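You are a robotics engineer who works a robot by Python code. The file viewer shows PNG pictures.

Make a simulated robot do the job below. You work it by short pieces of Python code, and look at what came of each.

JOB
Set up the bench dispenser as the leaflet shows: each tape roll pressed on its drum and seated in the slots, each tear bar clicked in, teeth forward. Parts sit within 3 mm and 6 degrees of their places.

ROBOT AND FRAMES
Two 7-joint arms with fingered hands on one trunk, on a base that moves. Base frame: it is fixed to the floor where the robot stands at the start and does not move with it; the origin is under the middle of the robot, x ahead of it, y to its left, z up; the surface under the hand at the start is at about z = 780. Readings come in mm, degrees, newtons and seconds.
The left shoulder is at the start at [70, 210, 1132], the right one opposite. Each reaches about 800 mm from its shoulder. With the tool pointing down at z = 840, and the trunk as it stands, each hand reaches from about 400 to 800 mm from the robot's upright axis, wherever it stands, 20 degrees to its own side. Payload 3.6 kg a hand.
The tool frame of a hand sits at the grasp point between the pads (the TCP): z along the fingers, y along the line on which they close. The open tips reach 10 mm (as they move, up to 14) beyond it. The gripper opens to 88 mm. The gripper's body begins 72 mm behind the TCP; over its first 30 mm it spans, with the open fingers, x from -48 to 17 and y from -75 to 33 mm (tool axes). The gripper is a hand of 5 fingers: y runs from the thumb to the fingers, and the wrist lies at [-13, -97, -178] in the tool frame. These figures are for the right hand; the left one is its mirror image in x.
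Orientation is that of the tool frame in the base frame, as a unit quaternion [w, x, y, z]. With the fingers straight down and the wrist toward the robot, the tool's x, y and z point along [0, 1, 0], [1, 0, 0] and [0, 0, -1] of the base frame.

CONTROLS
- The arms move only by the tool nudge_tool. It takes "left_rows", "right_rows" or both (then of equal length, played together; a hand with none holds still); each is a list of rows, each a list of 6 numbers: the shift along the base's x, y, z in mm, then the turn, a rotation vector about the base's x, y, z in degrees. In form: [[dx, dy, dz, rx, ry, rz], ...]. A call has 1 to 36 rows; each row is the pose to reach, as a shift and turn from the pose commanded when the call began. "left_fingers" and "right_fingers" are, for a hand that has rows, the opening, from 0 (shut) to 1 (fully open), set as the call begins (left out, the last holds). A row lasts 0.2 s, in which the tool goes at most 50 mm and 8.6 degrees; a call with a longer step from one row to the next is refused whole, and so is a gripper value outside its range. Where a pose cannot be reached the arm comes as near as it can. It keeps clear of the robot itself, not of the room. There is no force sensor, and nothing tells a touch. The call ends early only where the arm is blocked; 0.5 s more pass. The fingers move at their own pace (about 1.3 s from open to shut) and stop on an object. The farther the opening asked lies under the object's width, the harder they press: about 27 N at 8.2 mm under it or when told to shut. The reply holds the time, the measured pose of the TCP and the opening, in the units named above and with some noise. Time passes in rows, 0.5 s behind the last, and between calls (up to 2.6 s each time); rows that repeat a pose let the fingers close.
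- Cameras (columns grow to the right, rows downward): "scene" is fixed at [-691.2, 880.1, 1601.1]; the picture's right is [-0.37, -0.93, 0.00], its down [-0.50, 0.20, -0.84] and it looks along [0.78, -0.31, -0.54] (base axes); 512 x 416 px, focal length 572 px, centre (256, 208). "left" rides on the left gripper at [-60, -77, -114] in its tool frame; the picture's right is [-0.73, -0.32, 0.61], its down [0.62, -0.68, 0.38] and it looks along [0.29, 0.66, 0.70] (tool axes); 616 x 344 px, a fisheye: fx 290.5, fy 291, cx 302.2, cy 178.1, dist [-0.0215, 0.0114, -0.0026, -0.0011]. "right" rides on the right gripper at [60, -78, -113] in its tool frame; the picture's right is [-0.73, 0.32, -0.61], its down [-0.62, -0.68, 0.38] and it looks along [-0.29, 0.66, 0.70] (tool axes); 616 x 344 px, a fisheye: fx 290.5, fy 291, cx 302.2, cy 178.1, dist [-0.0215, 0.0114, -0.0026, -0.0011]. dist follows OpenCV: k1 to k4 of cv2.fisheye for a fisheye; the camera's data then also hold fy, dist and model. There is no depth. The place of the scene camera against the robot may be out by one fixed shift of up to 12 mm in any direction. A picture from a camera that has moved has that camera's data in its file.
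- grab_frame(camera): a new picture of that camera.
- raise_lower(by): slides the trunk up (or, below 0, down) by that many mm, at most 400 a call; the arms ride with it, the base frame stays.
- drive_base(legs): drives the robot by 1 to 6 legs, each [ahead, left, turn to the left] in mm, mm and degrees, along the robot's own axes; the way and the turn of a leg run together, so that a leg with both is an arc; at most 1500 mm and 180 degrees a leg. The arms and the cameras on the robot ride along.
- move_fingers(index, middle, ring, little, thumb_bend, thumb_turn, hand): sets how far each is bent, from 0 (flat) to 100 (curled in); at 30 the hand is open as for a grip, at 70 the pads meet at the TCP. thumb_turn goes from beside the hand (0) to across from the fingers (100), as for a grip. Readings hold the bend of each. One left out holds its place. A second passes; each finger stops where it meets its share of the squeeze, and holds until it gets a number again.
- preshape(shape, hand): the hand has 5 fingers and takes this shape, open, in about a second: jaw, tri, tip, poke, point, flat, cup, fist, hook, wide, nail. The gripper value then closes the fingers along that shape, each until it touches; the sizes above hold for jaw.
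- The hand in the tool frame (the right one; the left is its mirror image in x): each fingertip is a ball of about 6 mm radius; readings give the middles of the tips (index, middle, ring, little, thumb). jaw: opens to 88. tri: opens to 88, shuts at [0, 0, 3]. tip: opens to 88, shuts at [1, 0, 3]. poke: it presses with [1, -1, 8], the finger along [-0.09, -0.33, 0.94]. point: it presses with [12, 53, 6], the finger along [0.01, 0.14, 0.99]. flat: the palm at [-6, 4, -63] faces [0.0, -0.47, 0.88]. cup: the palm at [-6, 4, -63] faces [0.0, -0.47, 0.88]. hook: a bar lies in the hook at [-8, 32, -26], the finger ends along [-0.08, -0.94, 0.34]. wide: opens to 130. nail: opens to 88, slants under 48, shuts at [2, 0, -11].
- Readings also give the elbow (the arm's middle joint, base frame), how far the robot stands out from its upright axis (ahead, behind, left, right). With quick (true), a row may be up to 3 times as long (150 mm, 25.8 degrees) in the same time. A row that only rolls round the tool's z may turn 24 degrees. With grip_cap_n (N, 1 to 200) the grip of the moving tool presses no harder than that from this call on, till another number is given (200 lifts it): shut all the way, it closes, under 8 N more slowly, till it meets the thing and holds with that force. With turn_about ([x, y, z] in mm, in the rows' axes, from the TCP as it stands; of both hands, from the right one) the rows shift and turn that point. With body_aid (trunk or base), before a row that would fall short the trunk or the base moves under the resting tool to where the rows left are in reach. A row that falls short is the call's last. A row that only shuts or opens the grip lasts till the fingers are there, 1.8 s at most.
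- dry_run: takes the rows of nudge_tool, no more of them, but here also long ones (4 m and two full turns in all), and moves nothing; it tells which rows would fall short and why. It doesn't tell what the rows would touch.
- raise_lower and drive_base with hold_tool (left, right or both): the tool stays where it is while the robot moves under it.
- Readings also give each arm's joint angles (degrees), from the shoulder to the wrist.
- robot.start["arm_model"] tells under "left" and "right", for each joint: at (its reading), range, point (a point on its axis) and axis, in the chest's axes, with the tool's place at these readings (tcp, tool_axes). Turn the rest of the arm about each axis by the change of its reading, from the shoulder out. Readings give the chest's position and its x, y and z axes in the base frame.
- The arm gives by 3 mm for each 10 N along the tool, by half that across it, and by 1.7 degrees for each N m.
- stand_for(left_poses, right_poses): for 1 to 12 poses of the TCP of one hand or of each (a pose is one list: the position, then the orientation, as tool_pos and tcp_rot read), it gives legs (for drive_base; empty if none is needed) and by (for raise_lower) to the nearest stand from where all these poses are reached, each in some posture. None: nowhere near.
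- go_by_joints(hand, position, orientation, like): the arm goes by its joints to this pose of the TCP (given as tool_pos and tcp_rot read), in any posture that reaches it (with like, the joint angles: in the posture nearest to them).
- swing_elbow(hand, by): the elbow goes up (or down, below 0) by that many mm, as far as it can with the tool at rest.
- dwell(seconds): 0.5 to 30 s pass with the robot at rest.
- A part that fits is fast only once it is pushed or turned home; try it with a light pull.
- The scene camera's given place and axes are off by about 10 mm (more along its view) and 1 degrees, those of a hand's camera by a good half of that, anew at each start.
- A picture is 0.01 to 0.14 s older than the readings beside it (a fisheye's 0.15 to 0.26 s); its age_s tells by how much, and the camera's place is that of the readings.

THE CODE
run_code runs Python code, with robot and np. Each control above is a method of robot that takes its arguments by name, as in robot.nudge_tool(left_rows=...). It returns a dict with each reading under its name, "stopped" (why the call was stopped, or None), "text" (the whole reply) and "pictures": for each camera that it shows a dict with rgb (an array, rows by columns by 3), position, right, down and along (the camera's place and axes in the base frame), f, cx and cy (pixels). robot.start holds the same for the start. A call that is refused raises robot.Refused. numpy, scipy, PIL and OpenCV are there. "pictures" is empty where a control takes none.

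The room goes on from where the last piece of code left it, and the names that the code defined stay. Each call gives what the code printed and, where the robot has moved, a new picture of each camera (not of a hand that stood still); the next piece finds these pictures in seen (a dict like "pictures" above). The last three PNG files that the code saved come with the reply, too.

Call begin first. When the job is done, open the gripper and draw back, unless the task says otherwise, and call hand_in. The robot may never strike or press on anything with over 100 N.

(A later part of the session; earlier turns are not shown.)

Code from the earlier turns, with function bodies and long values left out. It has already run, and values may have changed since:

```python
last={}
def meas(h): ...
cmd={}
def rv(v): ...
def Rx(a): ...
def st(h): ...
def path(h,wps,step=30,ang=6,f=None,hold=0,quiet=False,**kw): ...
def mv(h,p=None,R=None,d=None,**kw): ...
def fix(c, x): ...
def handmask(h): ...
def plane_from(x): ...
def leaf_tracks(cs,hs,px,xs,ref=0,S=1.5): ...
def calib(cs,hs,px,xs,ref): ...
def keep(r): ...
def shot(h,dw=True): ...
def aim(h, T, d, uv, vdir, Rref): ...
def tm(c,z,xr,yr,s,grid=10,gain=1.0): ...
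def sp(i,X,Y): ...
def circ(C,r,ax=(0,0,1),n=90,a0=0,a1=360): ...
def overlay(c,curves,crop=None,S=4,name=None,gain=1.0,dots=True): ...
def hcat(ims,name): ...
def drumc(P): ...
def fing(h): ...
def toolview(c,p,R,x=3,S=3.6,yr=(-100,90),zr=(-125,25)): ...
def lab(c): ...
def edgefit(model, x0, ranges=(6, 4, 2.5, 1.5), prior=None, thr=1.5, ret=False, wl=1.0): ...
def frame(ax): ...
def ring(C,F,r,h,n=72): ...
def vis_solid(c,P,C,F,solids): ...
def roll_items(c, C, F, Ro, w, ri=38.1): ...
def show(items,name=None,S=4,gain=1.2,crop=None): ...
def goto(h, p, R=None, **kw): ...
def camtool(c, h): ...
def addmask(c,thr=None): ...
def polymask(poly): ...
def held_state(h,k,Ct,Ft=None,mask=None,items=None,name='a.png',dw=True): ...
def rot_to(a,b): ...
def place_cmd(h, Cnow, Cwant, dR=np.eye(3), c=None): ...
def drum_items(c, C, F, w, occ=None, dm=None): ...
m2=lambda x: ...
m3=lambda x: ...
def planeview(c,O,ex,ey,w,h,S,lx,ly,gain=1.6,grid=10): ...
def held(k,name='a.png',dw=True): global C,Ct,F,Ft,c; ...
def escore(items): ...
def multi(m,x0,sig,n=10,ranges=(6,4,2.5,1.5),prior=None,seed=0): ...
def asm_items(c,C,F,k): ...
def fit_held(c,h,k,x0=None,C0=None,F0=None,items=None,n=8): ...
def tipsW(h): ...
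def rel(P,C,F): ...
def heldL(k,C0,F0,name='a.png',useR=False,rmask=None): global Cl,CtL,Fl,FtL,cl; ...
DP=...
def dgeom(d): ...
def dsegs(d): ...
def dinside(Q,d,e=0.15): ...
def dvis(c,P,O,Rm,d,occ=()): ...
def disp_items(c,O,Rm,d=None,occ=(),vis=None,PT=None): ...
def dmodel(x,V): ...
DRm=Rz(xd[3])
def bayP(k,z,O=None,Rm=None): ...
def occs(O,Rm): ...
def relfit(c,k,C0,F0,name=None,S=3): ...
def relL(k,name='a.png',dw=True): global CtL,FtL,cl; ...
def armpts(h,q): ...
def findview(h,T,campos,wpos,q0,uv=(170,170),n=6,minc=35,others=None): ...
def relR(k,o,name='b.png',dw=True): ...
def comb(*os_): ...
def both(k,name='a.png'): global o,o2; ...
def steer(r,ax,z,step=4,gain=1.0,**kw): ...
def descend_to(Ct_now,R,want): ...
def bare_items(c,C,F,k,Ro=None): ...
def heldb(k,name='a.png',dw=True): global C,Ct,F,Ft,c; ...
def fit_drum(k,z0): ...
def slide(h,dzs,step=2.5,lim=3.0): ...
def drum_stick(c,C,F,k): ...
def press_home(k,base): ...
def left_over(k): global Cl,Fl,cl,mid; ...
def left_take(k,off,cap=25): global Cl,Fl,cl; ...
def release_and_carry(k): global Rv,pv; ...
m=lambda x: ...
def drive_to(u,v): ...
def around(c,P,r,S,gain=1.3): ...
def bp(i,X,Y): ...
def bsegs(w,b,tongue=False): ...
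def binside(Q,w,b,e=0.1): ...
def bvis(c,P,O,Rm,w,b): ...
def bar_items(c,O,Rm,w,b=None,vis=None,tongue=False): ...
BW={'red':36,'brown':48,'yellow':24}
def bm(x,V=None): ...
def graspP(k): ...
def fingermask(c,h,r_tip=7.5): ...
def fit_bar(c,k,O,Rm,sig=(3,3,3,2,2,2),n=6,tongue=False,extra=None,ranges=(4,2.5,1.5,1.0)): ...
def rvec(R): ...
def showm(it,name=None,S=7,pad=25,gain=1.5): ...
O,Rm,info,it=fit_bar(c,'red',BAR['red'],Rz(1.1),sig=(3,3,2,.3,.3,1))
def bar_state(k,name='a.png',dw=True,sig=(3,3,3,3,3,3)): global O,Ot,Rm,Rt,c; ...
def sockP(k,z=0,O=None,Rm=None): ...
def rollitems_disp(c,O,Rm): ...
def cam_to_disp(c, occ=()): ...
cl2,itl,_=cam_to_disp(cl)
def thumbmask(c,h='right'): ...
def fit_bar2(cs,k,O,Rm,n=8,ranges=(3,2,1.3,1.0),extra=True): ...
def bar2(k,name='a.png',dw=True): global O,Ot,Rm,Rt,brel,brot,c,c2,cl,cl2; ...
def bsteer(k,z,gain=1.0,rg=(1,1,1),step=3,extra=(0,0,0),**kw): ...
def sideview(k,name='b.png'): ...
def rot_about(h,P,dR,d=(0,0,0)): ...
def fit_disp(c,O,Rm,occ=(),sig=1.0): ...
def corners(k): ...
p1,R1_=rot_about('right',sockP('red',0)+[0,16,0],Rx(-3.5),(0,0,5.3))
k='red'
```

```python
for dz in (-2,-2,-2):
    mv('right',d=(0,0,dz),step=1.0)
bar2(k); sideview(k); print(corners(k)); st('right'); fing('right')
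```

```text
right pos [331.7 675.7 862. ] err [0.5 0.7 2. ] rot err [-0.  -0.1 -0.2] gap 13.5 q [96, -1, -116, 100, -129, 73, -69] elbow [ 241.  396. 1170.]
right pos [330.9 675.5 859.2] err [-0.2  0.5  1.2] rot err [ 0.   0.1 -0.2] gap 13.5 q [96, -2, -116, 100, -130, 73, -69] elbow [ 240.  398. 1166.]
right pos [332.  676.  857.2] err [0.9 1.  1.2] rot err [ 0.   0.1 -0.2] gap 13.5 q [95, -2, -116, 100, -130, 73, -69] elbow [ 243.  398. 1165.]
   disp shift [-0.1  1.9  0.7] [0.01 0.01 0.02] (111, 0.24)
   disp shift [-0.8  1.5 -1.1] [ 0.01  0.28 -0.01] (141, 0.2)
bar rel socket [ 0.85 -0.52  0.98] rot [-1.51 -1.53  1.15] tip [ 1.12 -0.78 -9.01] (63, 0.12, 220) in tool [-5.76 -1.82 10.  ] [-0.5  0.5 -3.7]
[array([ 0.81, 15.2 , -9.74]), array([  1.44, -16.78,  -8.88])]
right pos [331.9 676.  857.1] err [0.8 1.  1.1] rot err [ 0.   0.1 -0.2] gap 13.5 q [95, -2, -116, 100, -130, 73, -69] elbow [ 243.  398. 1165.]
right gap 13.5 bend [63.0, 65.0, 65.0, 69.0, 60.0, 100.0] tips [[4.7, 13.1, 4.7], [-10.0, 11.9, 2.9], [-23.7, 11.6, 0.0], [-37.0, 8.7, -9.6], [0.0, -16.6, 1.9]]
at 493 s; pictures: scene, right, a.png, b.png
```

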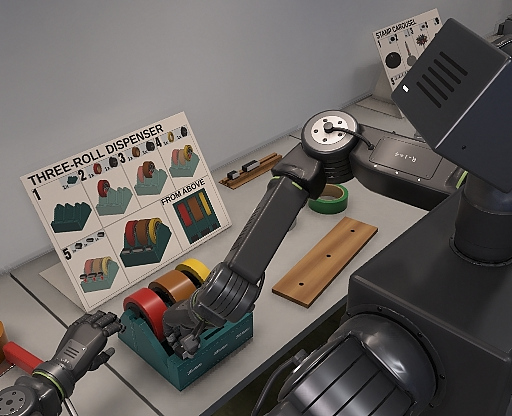

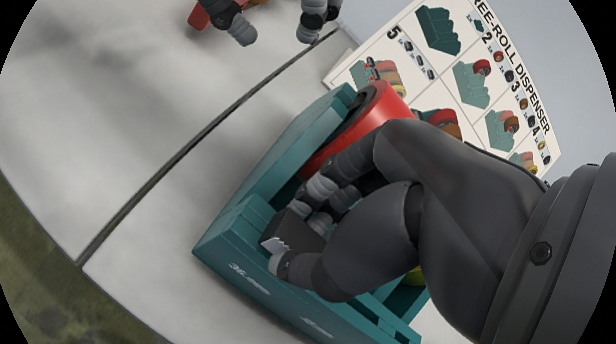

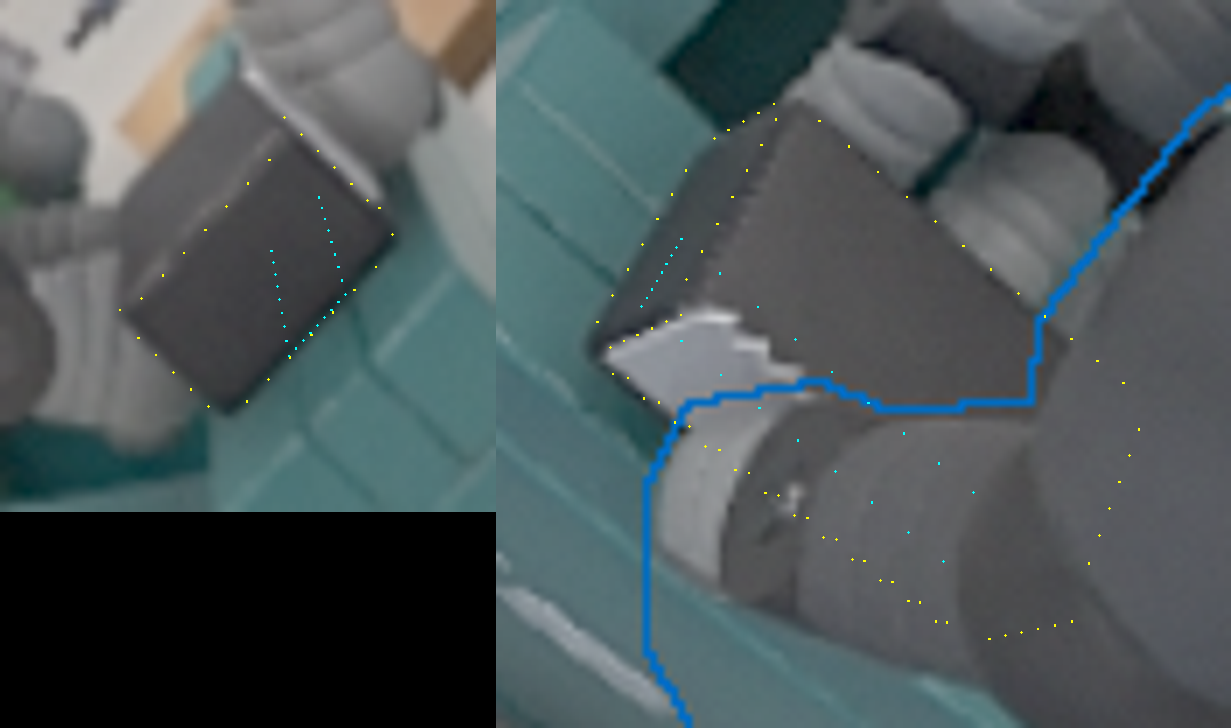

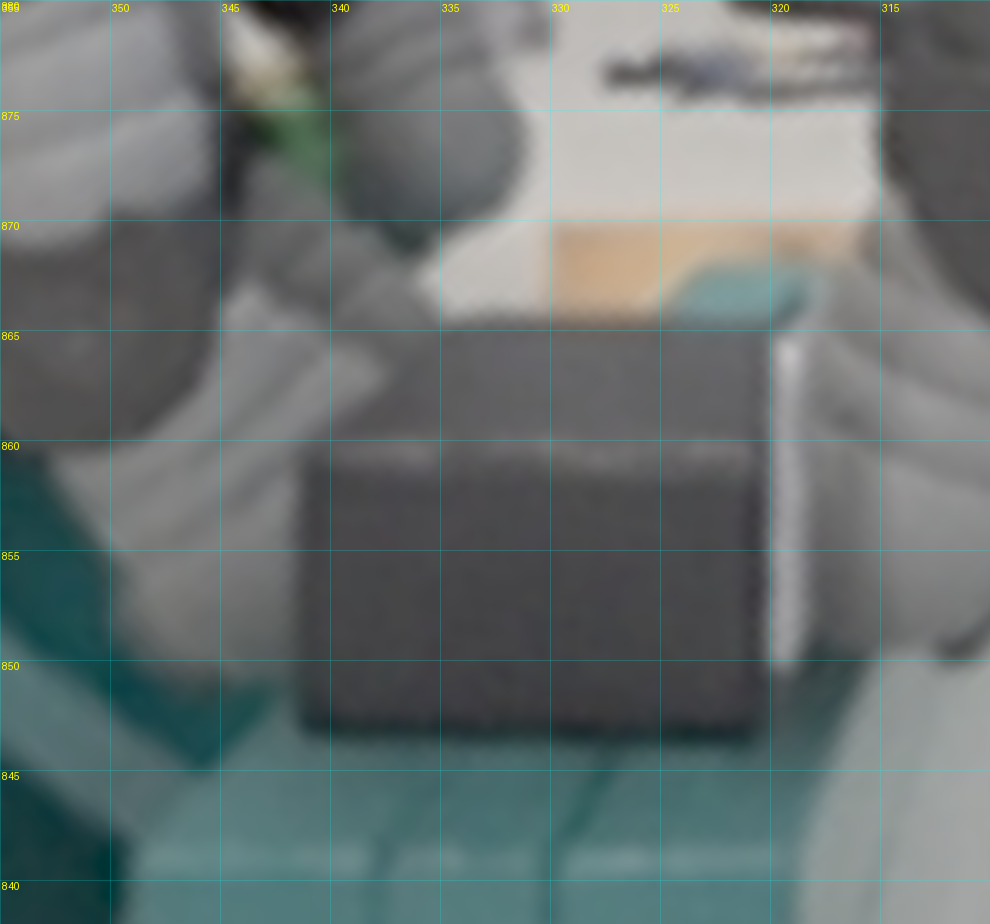

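```python
mv('right',d=(-0.5,0,-2),step=1.0,grip_cap_n=27)
for dz in (-2,-2):
    mv('right',d=(0,0,dz),step=1.0)
bar2(k); sideview(k); print(corners(k)); st('right'); fing('right')
```

```text
right pos [330.8 676.7 856.1] err [0.2 1.7 2.1] rot err [ 0.   0.1 -0.2] gap 12.8 q [95, -2, -117, 100, -130, 73, -69] elbow [ 243.  400. 1165.]
right pos [330.8 676.7 855.9] err [0.2 1.6 3.9] rot err [-0.  -0.1 -0.2] gap 12.9 q [95, -2, -117, 100, -130, 73, -69] elbow [ 241.  393. 1169.]
right pos [330.9 675.  856.2] err [0.3 0.  6.2] rot err [-0.1 -0.1 -0.3] gap 13.3 q [95, -2, -117, 99, -130, 73, -69] elbow [ 241.  396. 1167.]
   disp shift [-0.1  2.   0.7] [0.   0.02 0.02] (118, 0.22)
   disp shift [0.3 1.4 0.2] [0.   0.15 0.06] (139, 0.2)
bar rel socket [ 0.85 -0.51  1.02] rot [-1.53 -0.95  1.79] tip [ 1.02 -0.78 -8.98] (49, 0.11, 165) in tool [-5.82 -1.4   8.55] [-0.5  1.2 -3. ]
[array([ 0.53, 15.2 , -9.71]), array([  1.52, -16.77,  -8.85])]
right pos [331.  677.  854.8] err [0.4 2.  4.8] rot err [-0.1 -0.1 -0.2] gap 13.3 q [95, -2, -117, 99, -130, 73, -69] elbow [ 241.  396. 1167.]
right gap 13.3 bend [64.0, 64.0, 64.0, 69.0, 60.0, 100.0] tips [[3.9, 13.3, 3.0], [-9.0, 13.5, 2.9], [-23.0, 11.8, 1.1], [-37.0, 8.7, -9.6], [0.0, -15.6, 2.2]]
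at 496 s; pictures: scene, a.png, b.png
```

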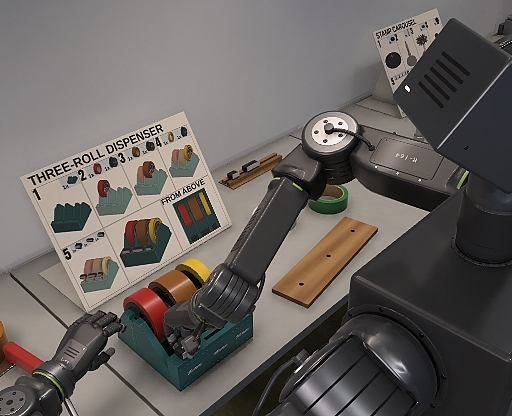

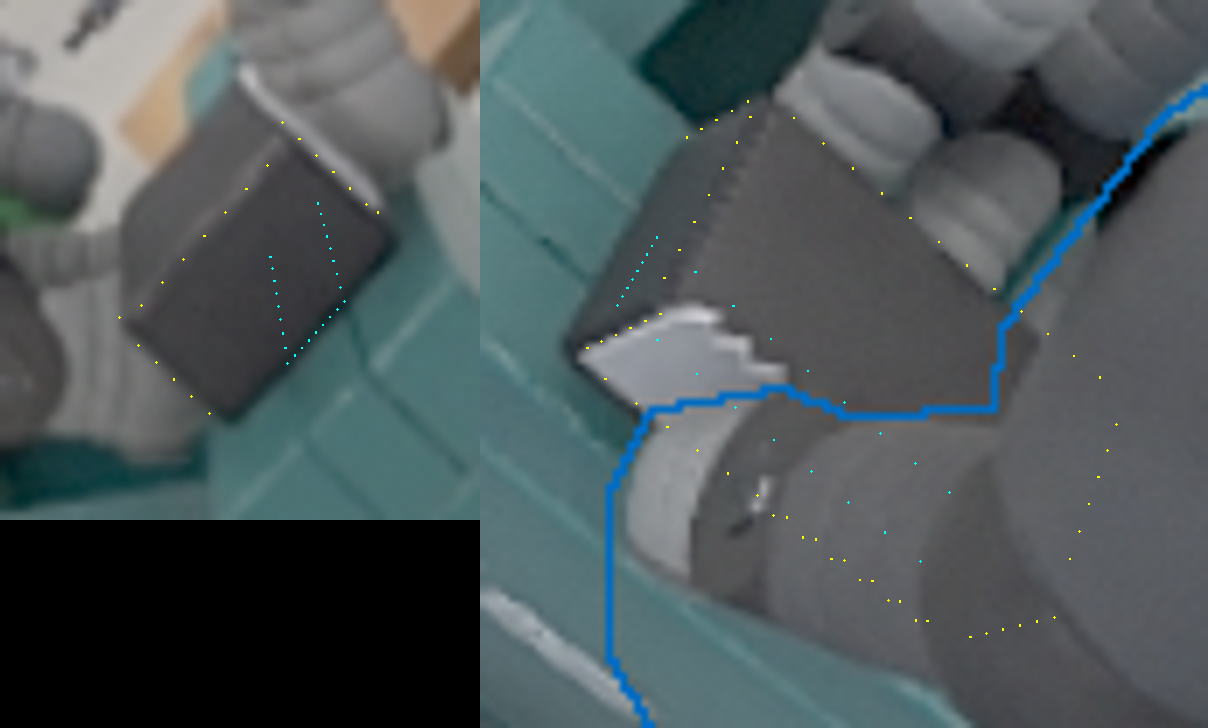

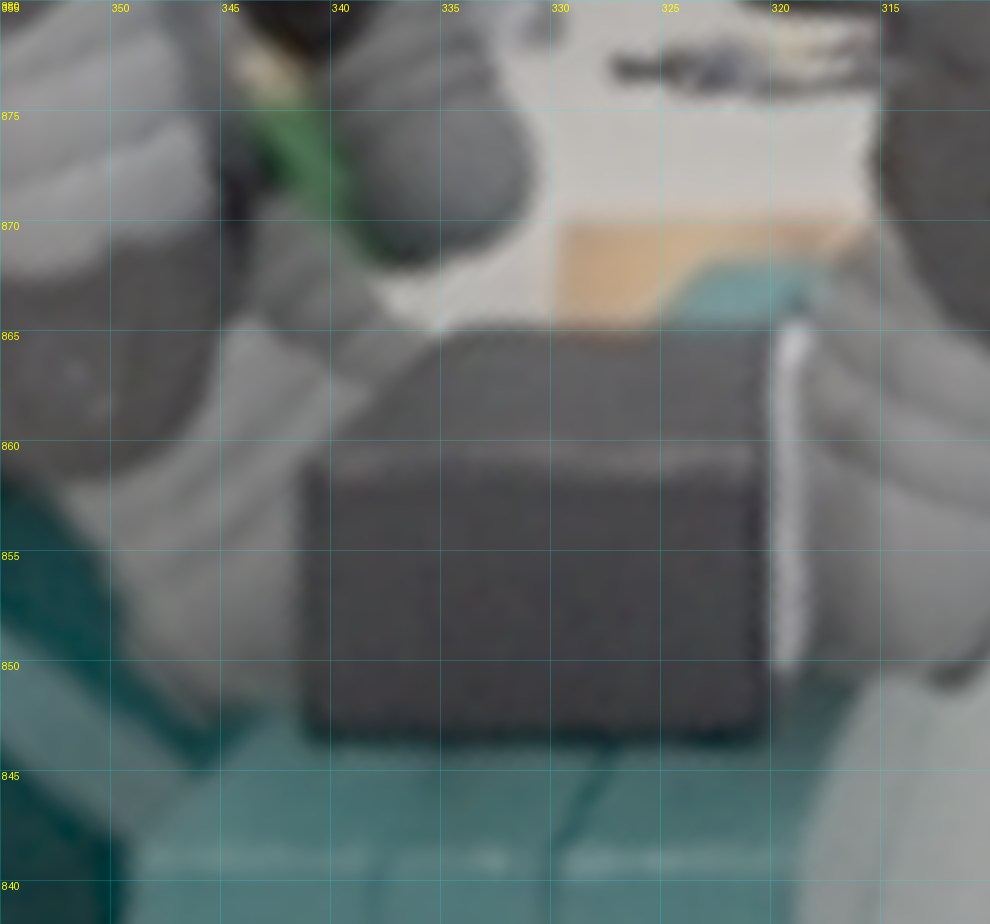

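```python
for dz in (-2,-2):
    mv('right',d=(0,0,dz),step=1.0)
bar2(k); sideview(k); print(corners(k)); st('right'); fing('right')
```

```text
right pos [331.  677.  854.5] err [0.4 2.  6.5] rot err [-0.1 -0.1 -0.2] gap 13.4 q [95, -2, -117, 99, -130, 73, -69] elbow [ 239.  397. 1163.]
right pos [331.9 673.7 855.7] err [ 1.2 -1.3  9.7] rot err [ 0.3 -0.1 -0.2] gap 12.5 q [94, -1, -116, 99, -131, 74, -70] elbow [ 244.  394. 1156.]
   disp shift [-0.1  0.   0.8] [ 0.   -0.01  0.04] (115, 0.25)
   disp shift [ 0.3  3.4 -0.4] [0.01 0.39 0.16] (137, 0.16)
bar rel socket [ 1.02 -0.41  0.9 ] rot [-1.3  -1.29  2.23] tip [ 1.25 -0.64 -9.1 ] (56, 0.18, 189) in tool [-7.13 -1.08  7.6 ] [-0.4  1.  -2.8]
[array([ 0.64, 15.34, -9.77]), array([  1.87, -16.63,  -9.03])]
right pos [331.3 678.1 854.5] err [0.7 3.  8.5] rot err [ 0.  -0.2  0.1] gap 13.7 q [94, -1, -115, 99, -131, 74, -70] elbow [ 243.  395. 1157.]
right gap 13.7 bend [63.0, 64.0, 65.0, 69.0, 60.0, 100.0] tips [[0.2, 12.6, 2.7], [-9.3, 12.5, 2.8], [-23.8, 11.6, 0.3], [-37.0, 8.7, -9.6], [-1.0, -16.2, 1.7]]
at 498 s; pictures: scene, a.png, b.png
```

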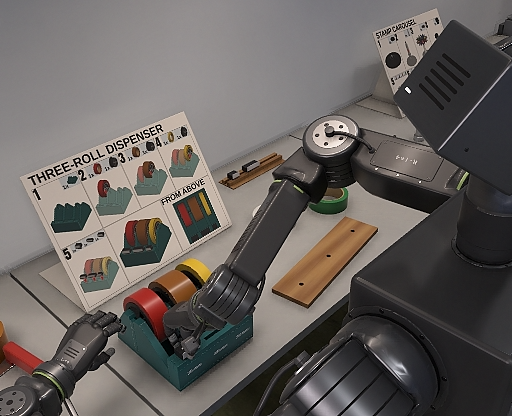

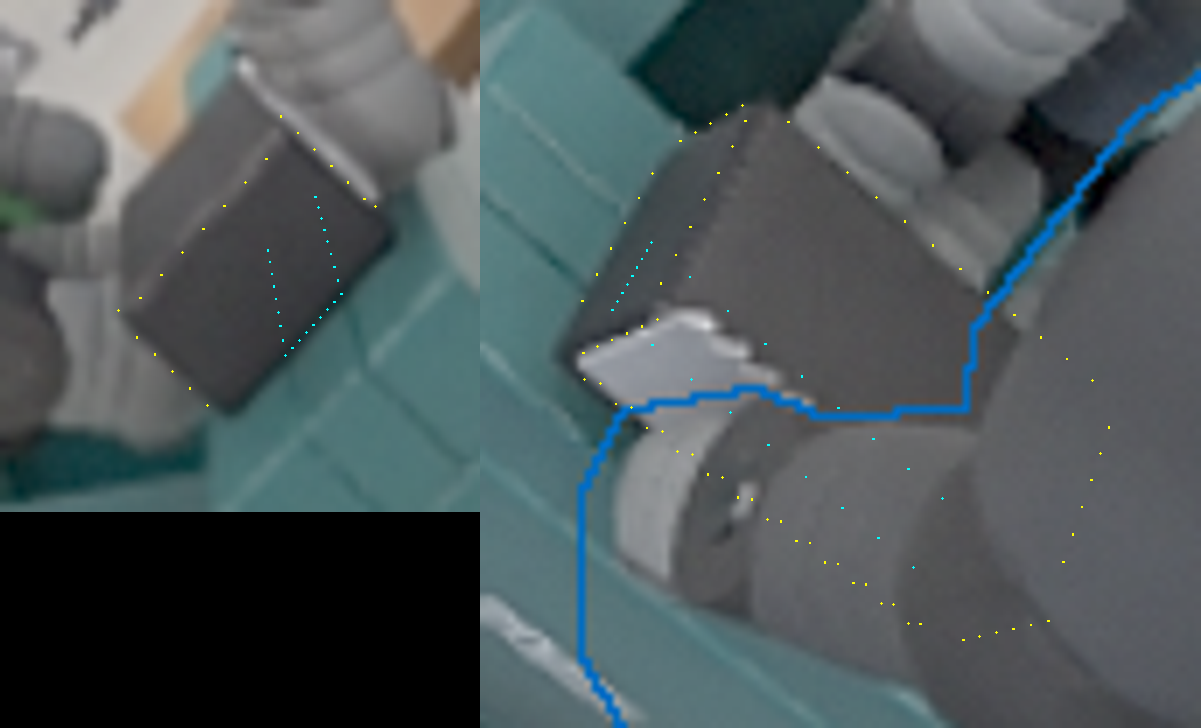

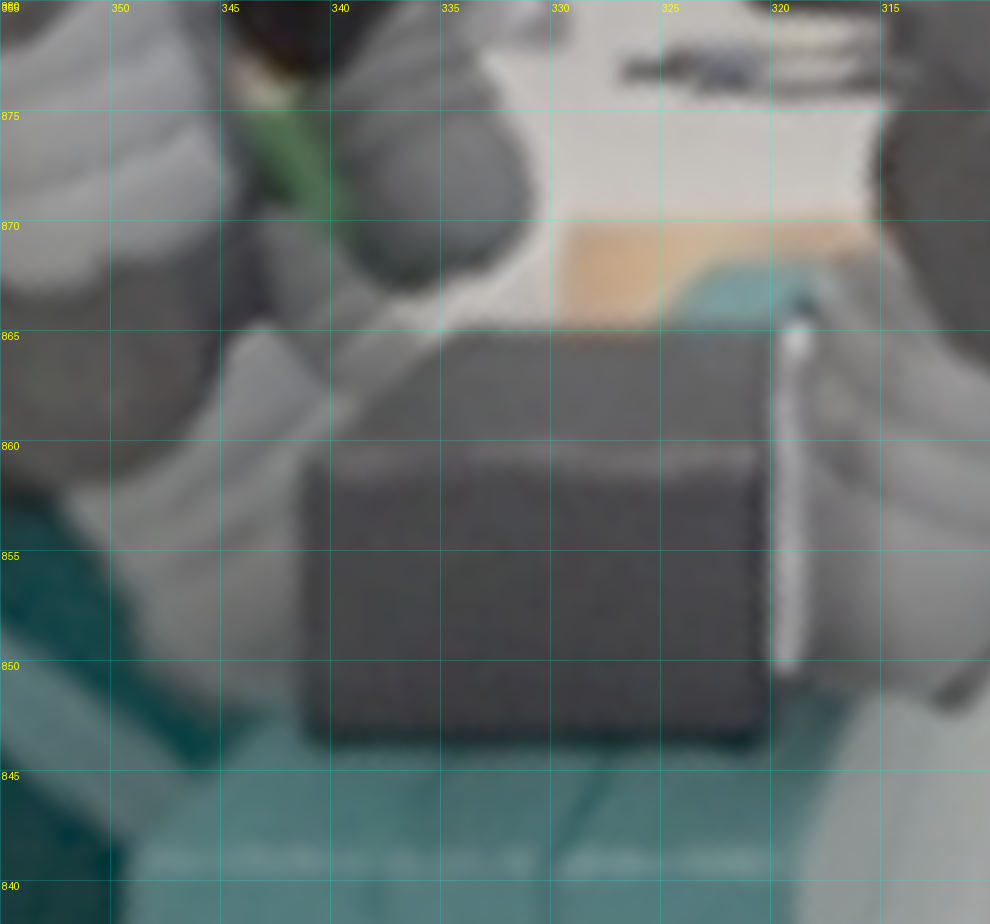

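```python
mv('right',d=(0,0,5),step=1.5)
mv('right',d=(0,0,4),step=1.5)
bar2(k,None); st('right'); fing('right')
mv('right',d=(0,0,2),step=1.0)
mv('right',d=(0,0,2),step=1.0)
bar2(k); sideview(k); print(corners(k)); st('right'); fing('right')
```

```text
right pos [330.3 677.7 855.1] err [-0.4  2.6  4.1] rot err [0.2 0.1 0.2] gap 13.5 q [94, -1, -115, 100, -131, 74, -70] elbow [ 243.  393. 1158.]
right pos [330.  677.2 855.5] err [-0.7  2.2  0.5] rot err [0.1 0.2 0.1] gap 13.3 q [96, -2, -116, 100, -129, 73, -70] elbow [ 241.  394. 1165.]
   disp shift [-0.3  0.9 -0.5] [-0.    0.    0.01] (118, 0.25)
   disp shift [-2.   0.7 -0.3] [-0.    0.03 -0.04] (140, 0.19)
bar rel socket [ 0.95 -0.47  0.81] rot [-1.53 -0.94  1.91] tip [ 1.11 -0.74 -9.18] (64, 0.21, 224) in tool [-6.59 -1.02  9.25] [-0.6  0.7 -3.2]
right pos [330.  677.2 855.5] err [-0.7  2.2  0.5] rot err [0.1 0.2 0.2] gap 13.3 q [96, -2, -116, 100, -129, 73, -69] elbow [ 241.  394. 1165.]
right gap 13.3 bend [63.0, 64.0, 64.0, 69.0, 60.0, 100.0] tips [[0.9, 12.8, 2.9], [-9.3, 12.5, 2.8], [-23.9, 12.5, 1.9], [-37.0, 8.7, -9.6], [0.0, -15.3, 2.2]]
right pos [330.  677.1 855.8] err [-0.6  2.1 -1.2] rot err [0.1 0.2 0.2] gap 13.3 q [96, -1, -116, 100, -129, 73, -69] elbow [ 241.  394. 1165.]
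right pos [329.9 677.4 855.9] err [-0.7  2.4 -3.1] rot err [-0.1  0.2  0.1] gap 13.2 q [96, -1, -116, 100, -129, 73, -69] elbow [ 241.  394. 1165.]
   disp shift [-0.4  1.  -0.5] [ 0.03  0.   -0.  ] (119, 0.29)
   disp shift [-0.9  0.2  0.1] [-0.    0.04  0.01] (140, 0.21)
bar rel socket [ 0.93 -0.49  0.62] rot [-0.95 -0.57  1.99] tip [ 1.03 -0.65 -9.38] (62, 0.08, 227) in tool [-6.78 -0.92  9.92] [-0.   1.  -3.2]
[array([ 0.48, 15.33, -9.94]), array([  1.58, -16.65,  -9.41])]
right pos [329.9 677.4 856. ] err [-0.7  2.4 -3. ] rot err [-0.1  0.2  0.1] gap 13.2 q [96, -1, -116, 100, -129, 73, -69] elbow [ 241.  394. 1165.]
right gap 13.2 bend [63.0, 64.0, 64.0, 69.0, 60.0, 100.0] tips [[0.9, 12.8, 2.9], [-10.1, 12.8, 2.9], [-23.9, 12.5, 1.9], [-37.0, 8.7, -9.6], [0.0, -15.3, 2.2]]
at 502 s; pictures: scene, a.png, b.png
```

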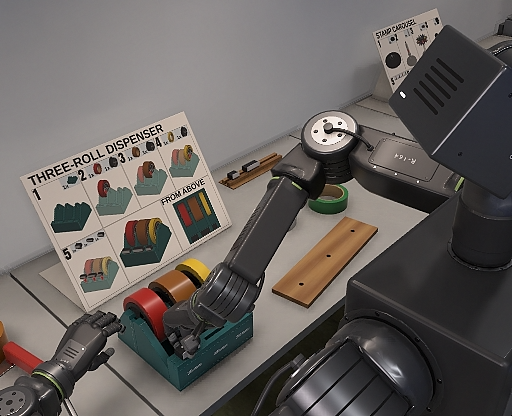

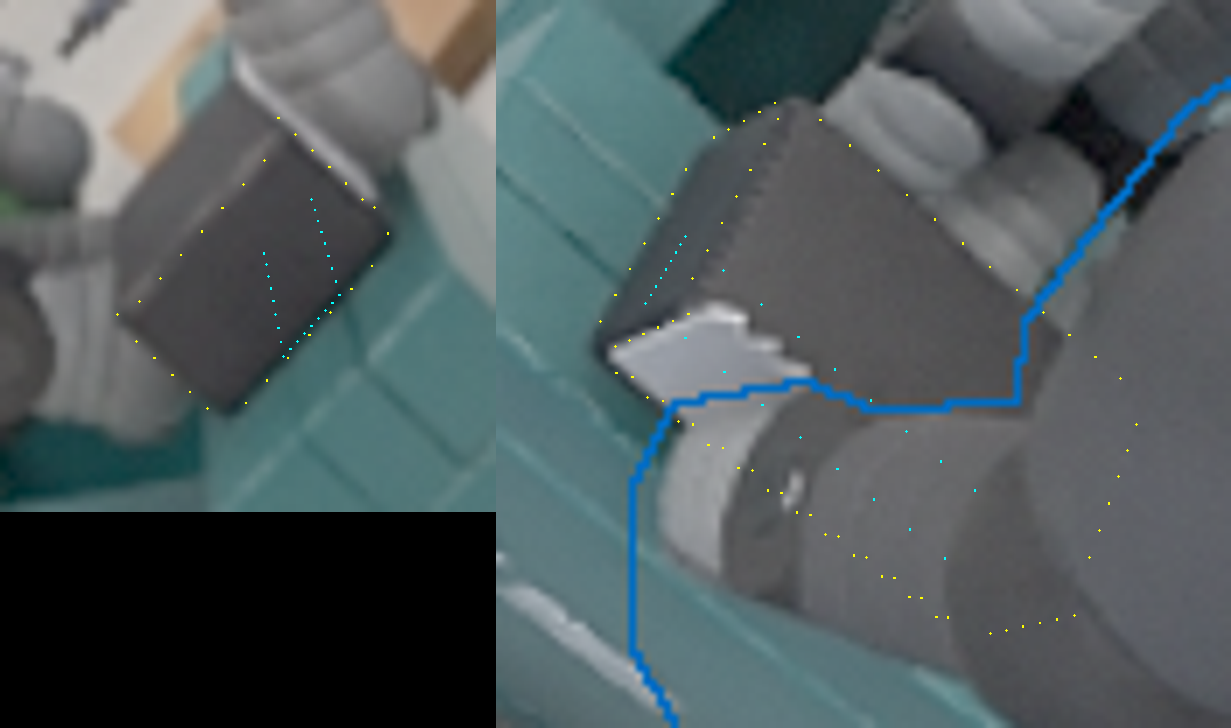

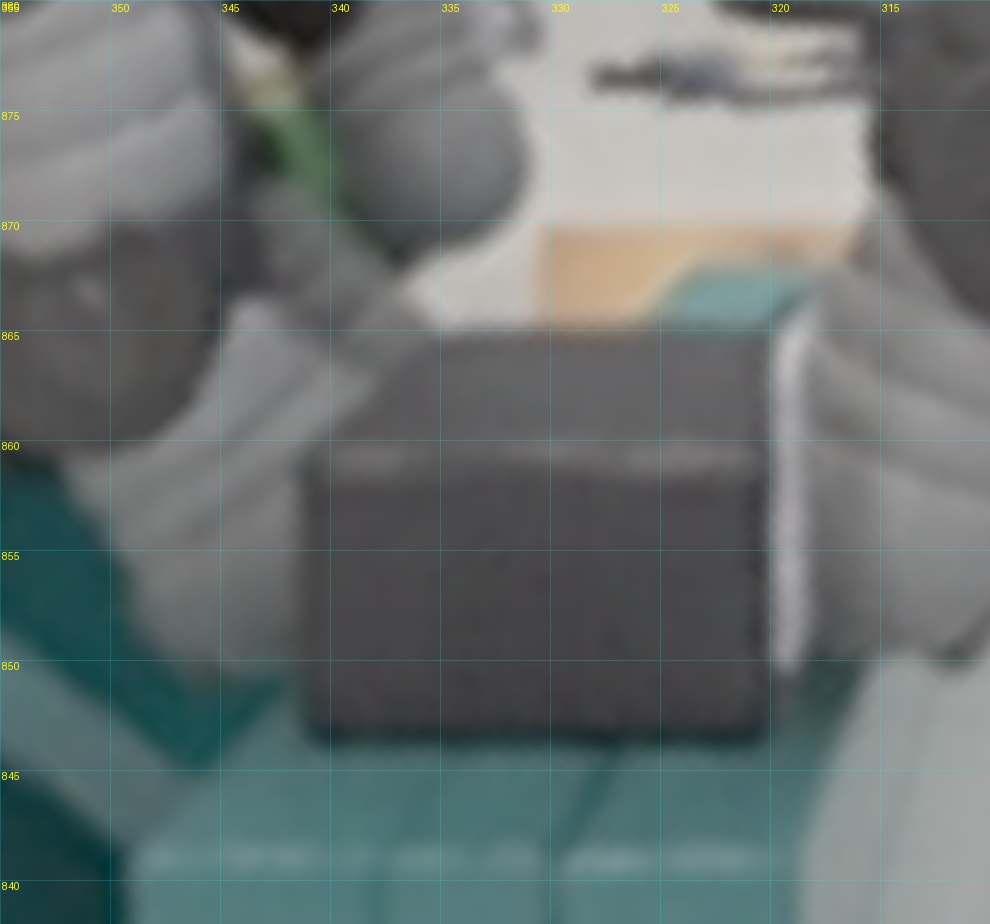

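```python
mv('right',d=(-0.3,1.0,0),step=1.0)
mv('right',d=(-0.2,1.0,0),step=1.0)
mv('right',d=(0,0.7,0),step=1.0)
bar2(k); sideview(k); print(corners(k)); st('right'); fing('right')
```

```text
right pos [329.9 677.5 856. ] err [-0.5  1.5 -3. ] rot err [-0.1  0.2  0.1] gap 13.2 q [96, -1, -116, 100, -129, 73, -69] elbow [ 241.  394. 1165.]
right pos [330.9 678.4 857. ] err [ 0.8  1.3 -2. ] rot err [-0.1  0.2  0.1] gap 13.2 q [96, -2, -116, 100, -129, 73, -69] elbow [ 242.  398. 1167.]
right pos [330.5 677.3 860.5] err [ 0.4 -0.4  1.5] rot err [ 0.1  0.  -0.2] gap 13.7 q [96, -2, -116, 100, -129, 73, -69] elbow [ 244.  397. 1165.]
   disp shift [-0.3  1.  -0.4] [ 0.03  0.01 -0.02] (119, 0.2)
   disp shift [-1.7  1.6 -0.8] [0.01 0.03 0.  ] (142, 0.17)
bar rel socket [0.5  0.04 4.42] rot [-1.65 -1.33 -0.5 ] tip [ 0.74 -0.25 -5.57] (66, 0.17, 215) in tool [-7.07 -1.29  9.31] [-0.8  0.5 -5.3]
[array([ 0.89, 15.73, -6.33]), array([  0.6 , -16.25,  -5.41])]
right pos [330.6 677.5 860.5] err [ 0.5 -0.2  1.5] rot err [ 0.1  0.  -0.1] gap 13.7 q [96, -2, -116, 100, -129, 73, -69] elbow [ 244.  397. 1165.]
right gap 13.7 bend [63.0, 64.0, 65.0, 69.0, 60.0, 100.0] tips [[0.9, 12.8, 2.9], [-8.6, 12.9, 3.2], [-23.4, 11.0, 0.2], [-37.0, 8.7, -9.6], [0.4, -16.4, 2.1]]
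at 504 s; pictures: scene, right, a.png, b.png
```

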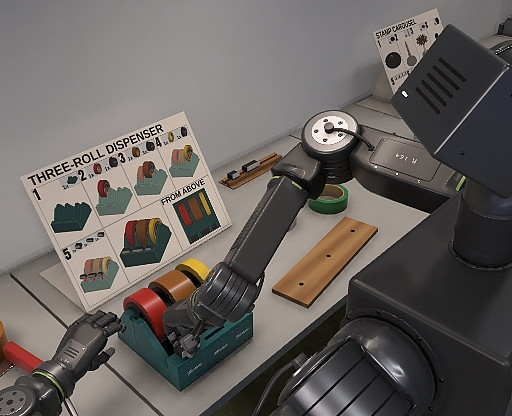

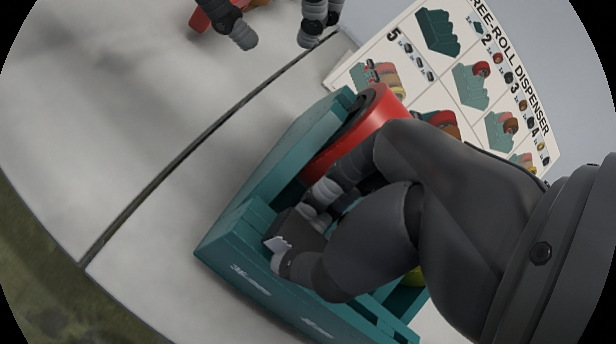

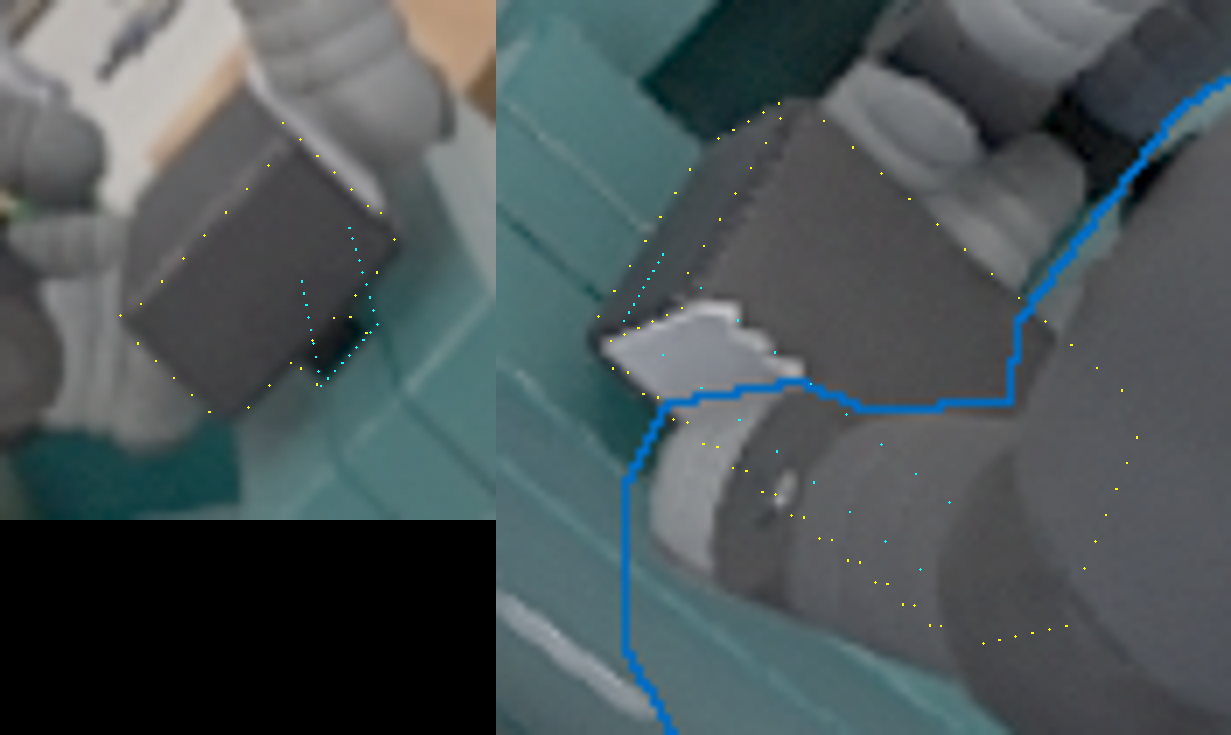

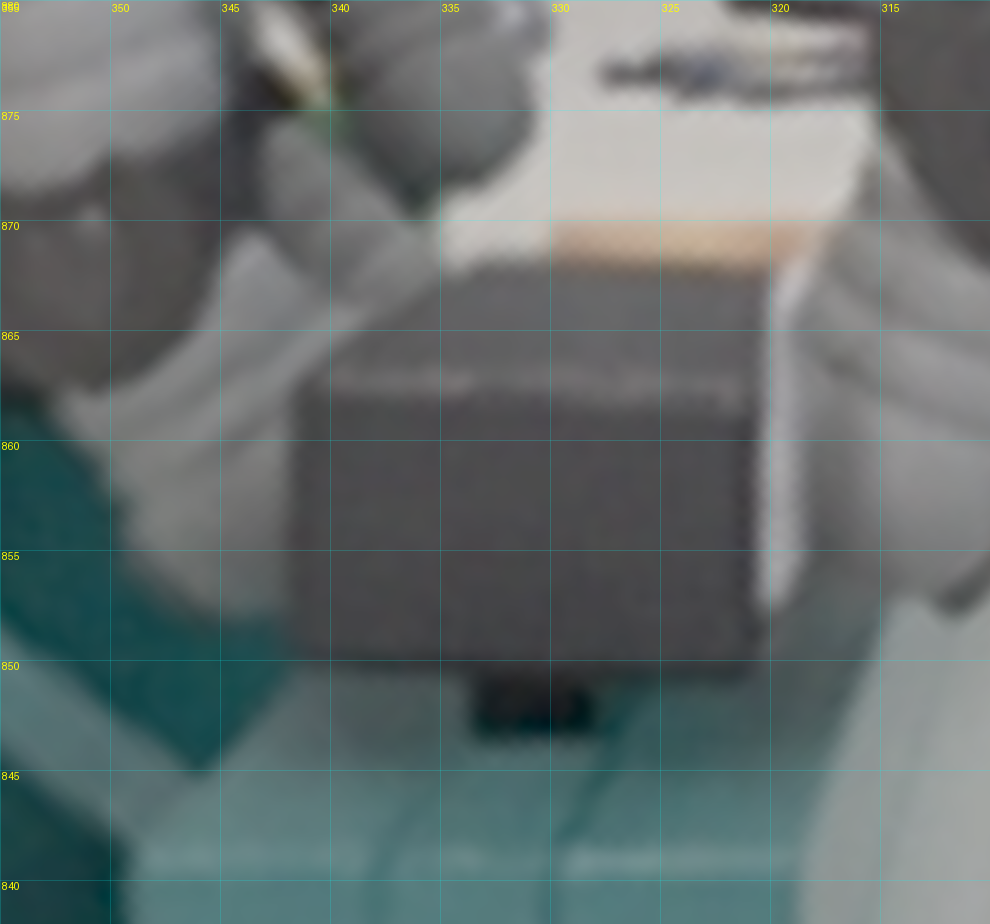

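```python
print(cl2['position'], sockP(k))
log=[]
for i in range(9):
    mv('right',d=(0,0,-1.0),step=1.0,quiet=True)
    p,R=meas('right'); e=p-cmd['right'][0]; log.append((cmd['right'][0][2],p[2])); print(round(cmd['right'][0][2],1),p.round(1),e.round(1),last['right_finger_gap'])
bar2(k); sideview(k); print(corners(k)); st('right'); fing('right')
```

```text
[300.9  871.9  893.55] [330.3  669.12 846.49]
858.0 [330.7 677.6 860.4] [ 0.5 -0.1  2.4] 13.8
857.0 [331.8 678.6 858.4] [1.7 0.9 1.4] 13.8
856.0 [331.7 678.5 858.2] [1.6 0.8 2.2] 13.8
855.0 [329.9 678.1 858.3] [-0.2  0.4  3.3] 13.8
854.0 [330.5 678.3 856.5] [0.3 0.6 2.5] 13.8
853.0 [330.6 678.3 856. ] [0.5 0.5 3. ] 13.8
852.0 [331.5 677.8 856.5] [1.4 0.  4.5] 13.0
851.0 [331.5 677.8 856.4] [1.4 0.  5.4] 13.0
850.0 [331.5 677.8 856.2] [1.4 0.  6.2] 13.3
   disp shift [0.4 3.2 1.2] [-0.92 -0.02  1.02] (108, 0.3)
   disp shift [-0.2  1.2  0.7] [0.02 0.16 0.01] (136, 0.21)
bar rel socket [ 0.47 -0.02  1.1 ] rot [-2.17 -1.   -0.46] tip [ 0.64 -0.4  -8.9 ] (49, 0.17, 171) in tool [-7.13 -1.44  7.92] [-1.2  1.2 -5.3]
[array([ 0.78, 15.58, -9.8 ]), array([  0.52, -16.4 ,  -8.59])]
right pos [331.4 677.7 856.1] err [ 1.2 -0.   6.1] rot err [ 0.  -0.2 -0.1] gap 13.3 q [93, -1, -115, 99, -131, 75, -71] elbow [ 241.  393. 1152.]
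right gap 13.3 bend [63.0, 64.0, 65.0, 69.0, 60.0, 100.0] tips [[0.9, 12.8, 2.9], [-8.6, 12.9, 3.2], [-23.4, 11.0, 0.2], [-37.0, 8.7, -9.6], [-0.6, -16.3, 2.6]]
at 509 s; pictures: scene, right, a.png, b.png
```

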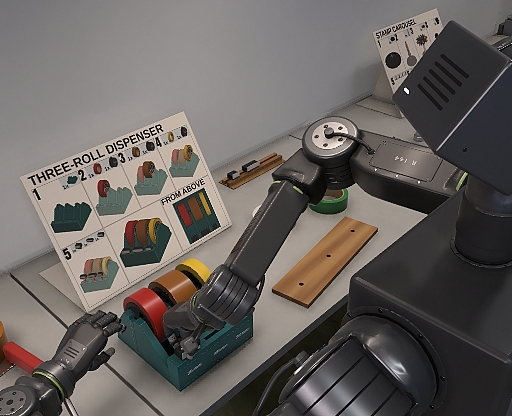

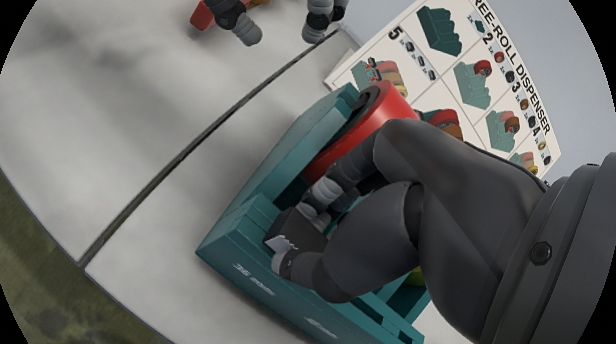

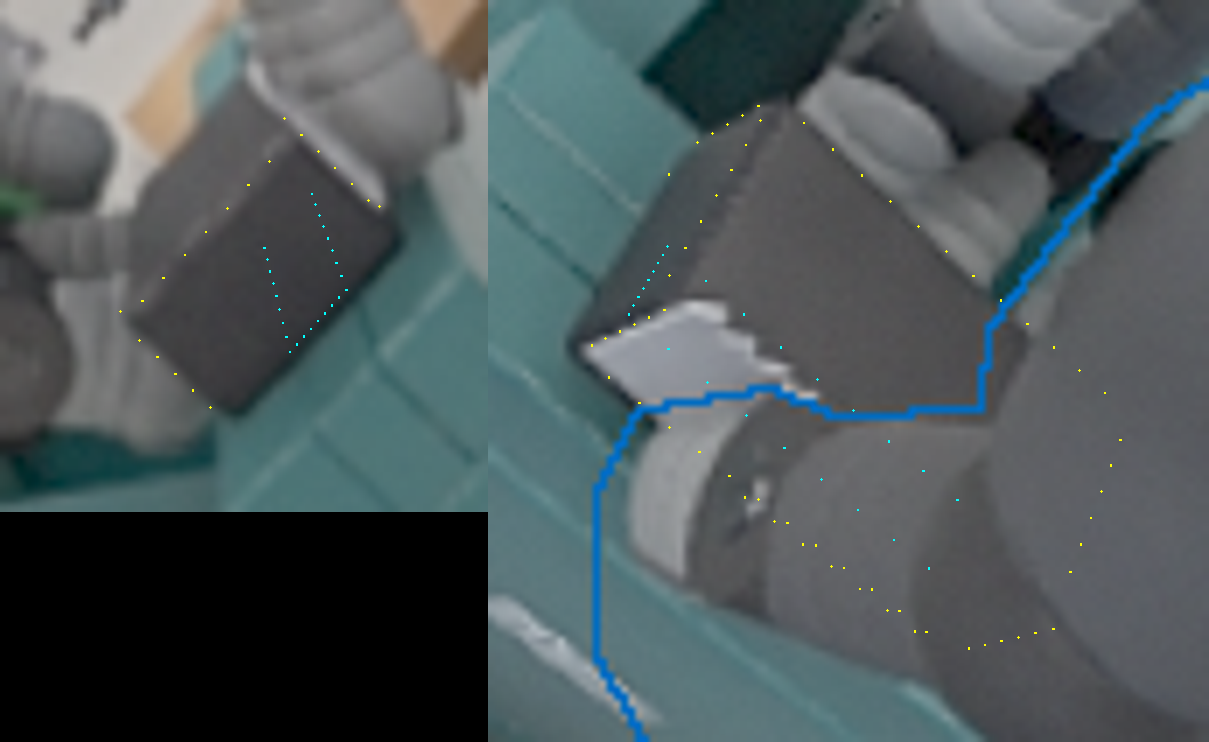

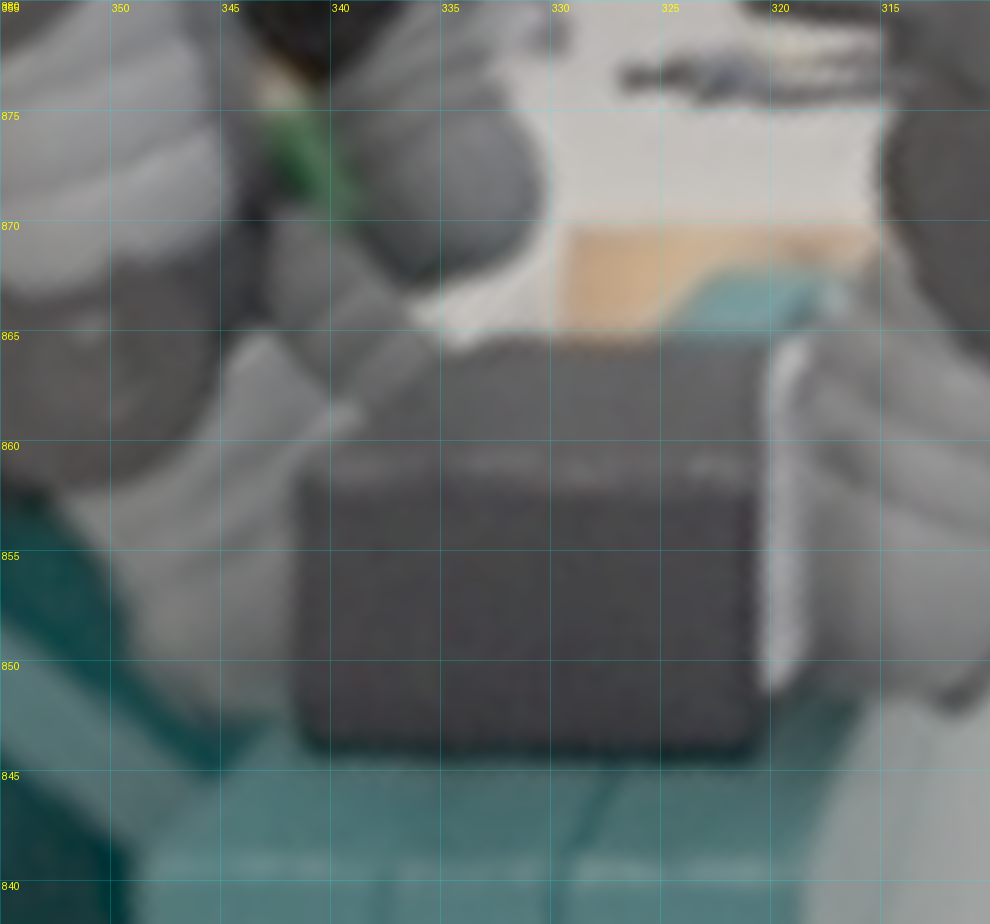

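```python
def zsteps(dzs):
    for dz in dzs:
        mv('right',d=(0,0,dz),step=1.5,quiet=True)
        p,R=meas('right'); e=p-cmd['right'][0]; print(round(cmd['right'][0][2],1),p.round(1),e.round(1),last['right_finger_gap'],'chest',np.round(last.get('chest_pos',last.get('chest',0)),1) if False else '')
zsteps([-2,-2,-2,-1.5])
bar2(k); sideview(k); print(corners(k)); st('right'); fing('right')
```

```text
848.0 [330.9 678.7 855.1] [0.8 0.9 7.1] 13.3 chest 
846.0 [330.9 678.7 855. ] [0.8 0.9 9. ] 13.4 chest 
844.0 [331.1 678.3 854.7] [ 1.   0.6 10.7] 13.4 chest 
842.5 [331.2 678.2 854.6] [ 1.   0.5 12.1] 13.4 chest 
   disp shift [-0.9 -0.1 -0.6] [ 0.19 -0.02 -0.02] (123, 0.22)
   disp shift [-0.7  1.9  0.2] [0.   0.04 0.08] (137, 0.23)
bar rel socket [ 0.62 -0.03  0.64] rot [-1.45 -0.39 -0.64] tip [ 0.69 -0.28 -9.35] (67, 0.09, 219) in tool [-6.75 -1.58  7.9 ] [-0.5  1.9 -5.4]
[array([  0.87,  15.71, -10.06]), array([  0.52, -16.28,  -9.25])]
right pos [331.3 678.2 854.6] err [ 1.1  0.5 12.1] rot err [-0.2 -0.4 -0.2] gap 13.4 q [93, -1, -115, 99, -131, 75, -71] elbow [ 243.  395. 1150.]
right gap 13.4 bend [63.0, 65.0, 66.0, 69.0, 60.0, 100.0] tips [[2.3, 12.8, 3.2], [-8.0, 12.2, 3.2], [-23.4, 11.0, 0.2], [-37.0, 8.7, -9.6], [-0.2, -15.9, 1.6]]
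at 512 s; pictures: scene, a.png, b.png
```

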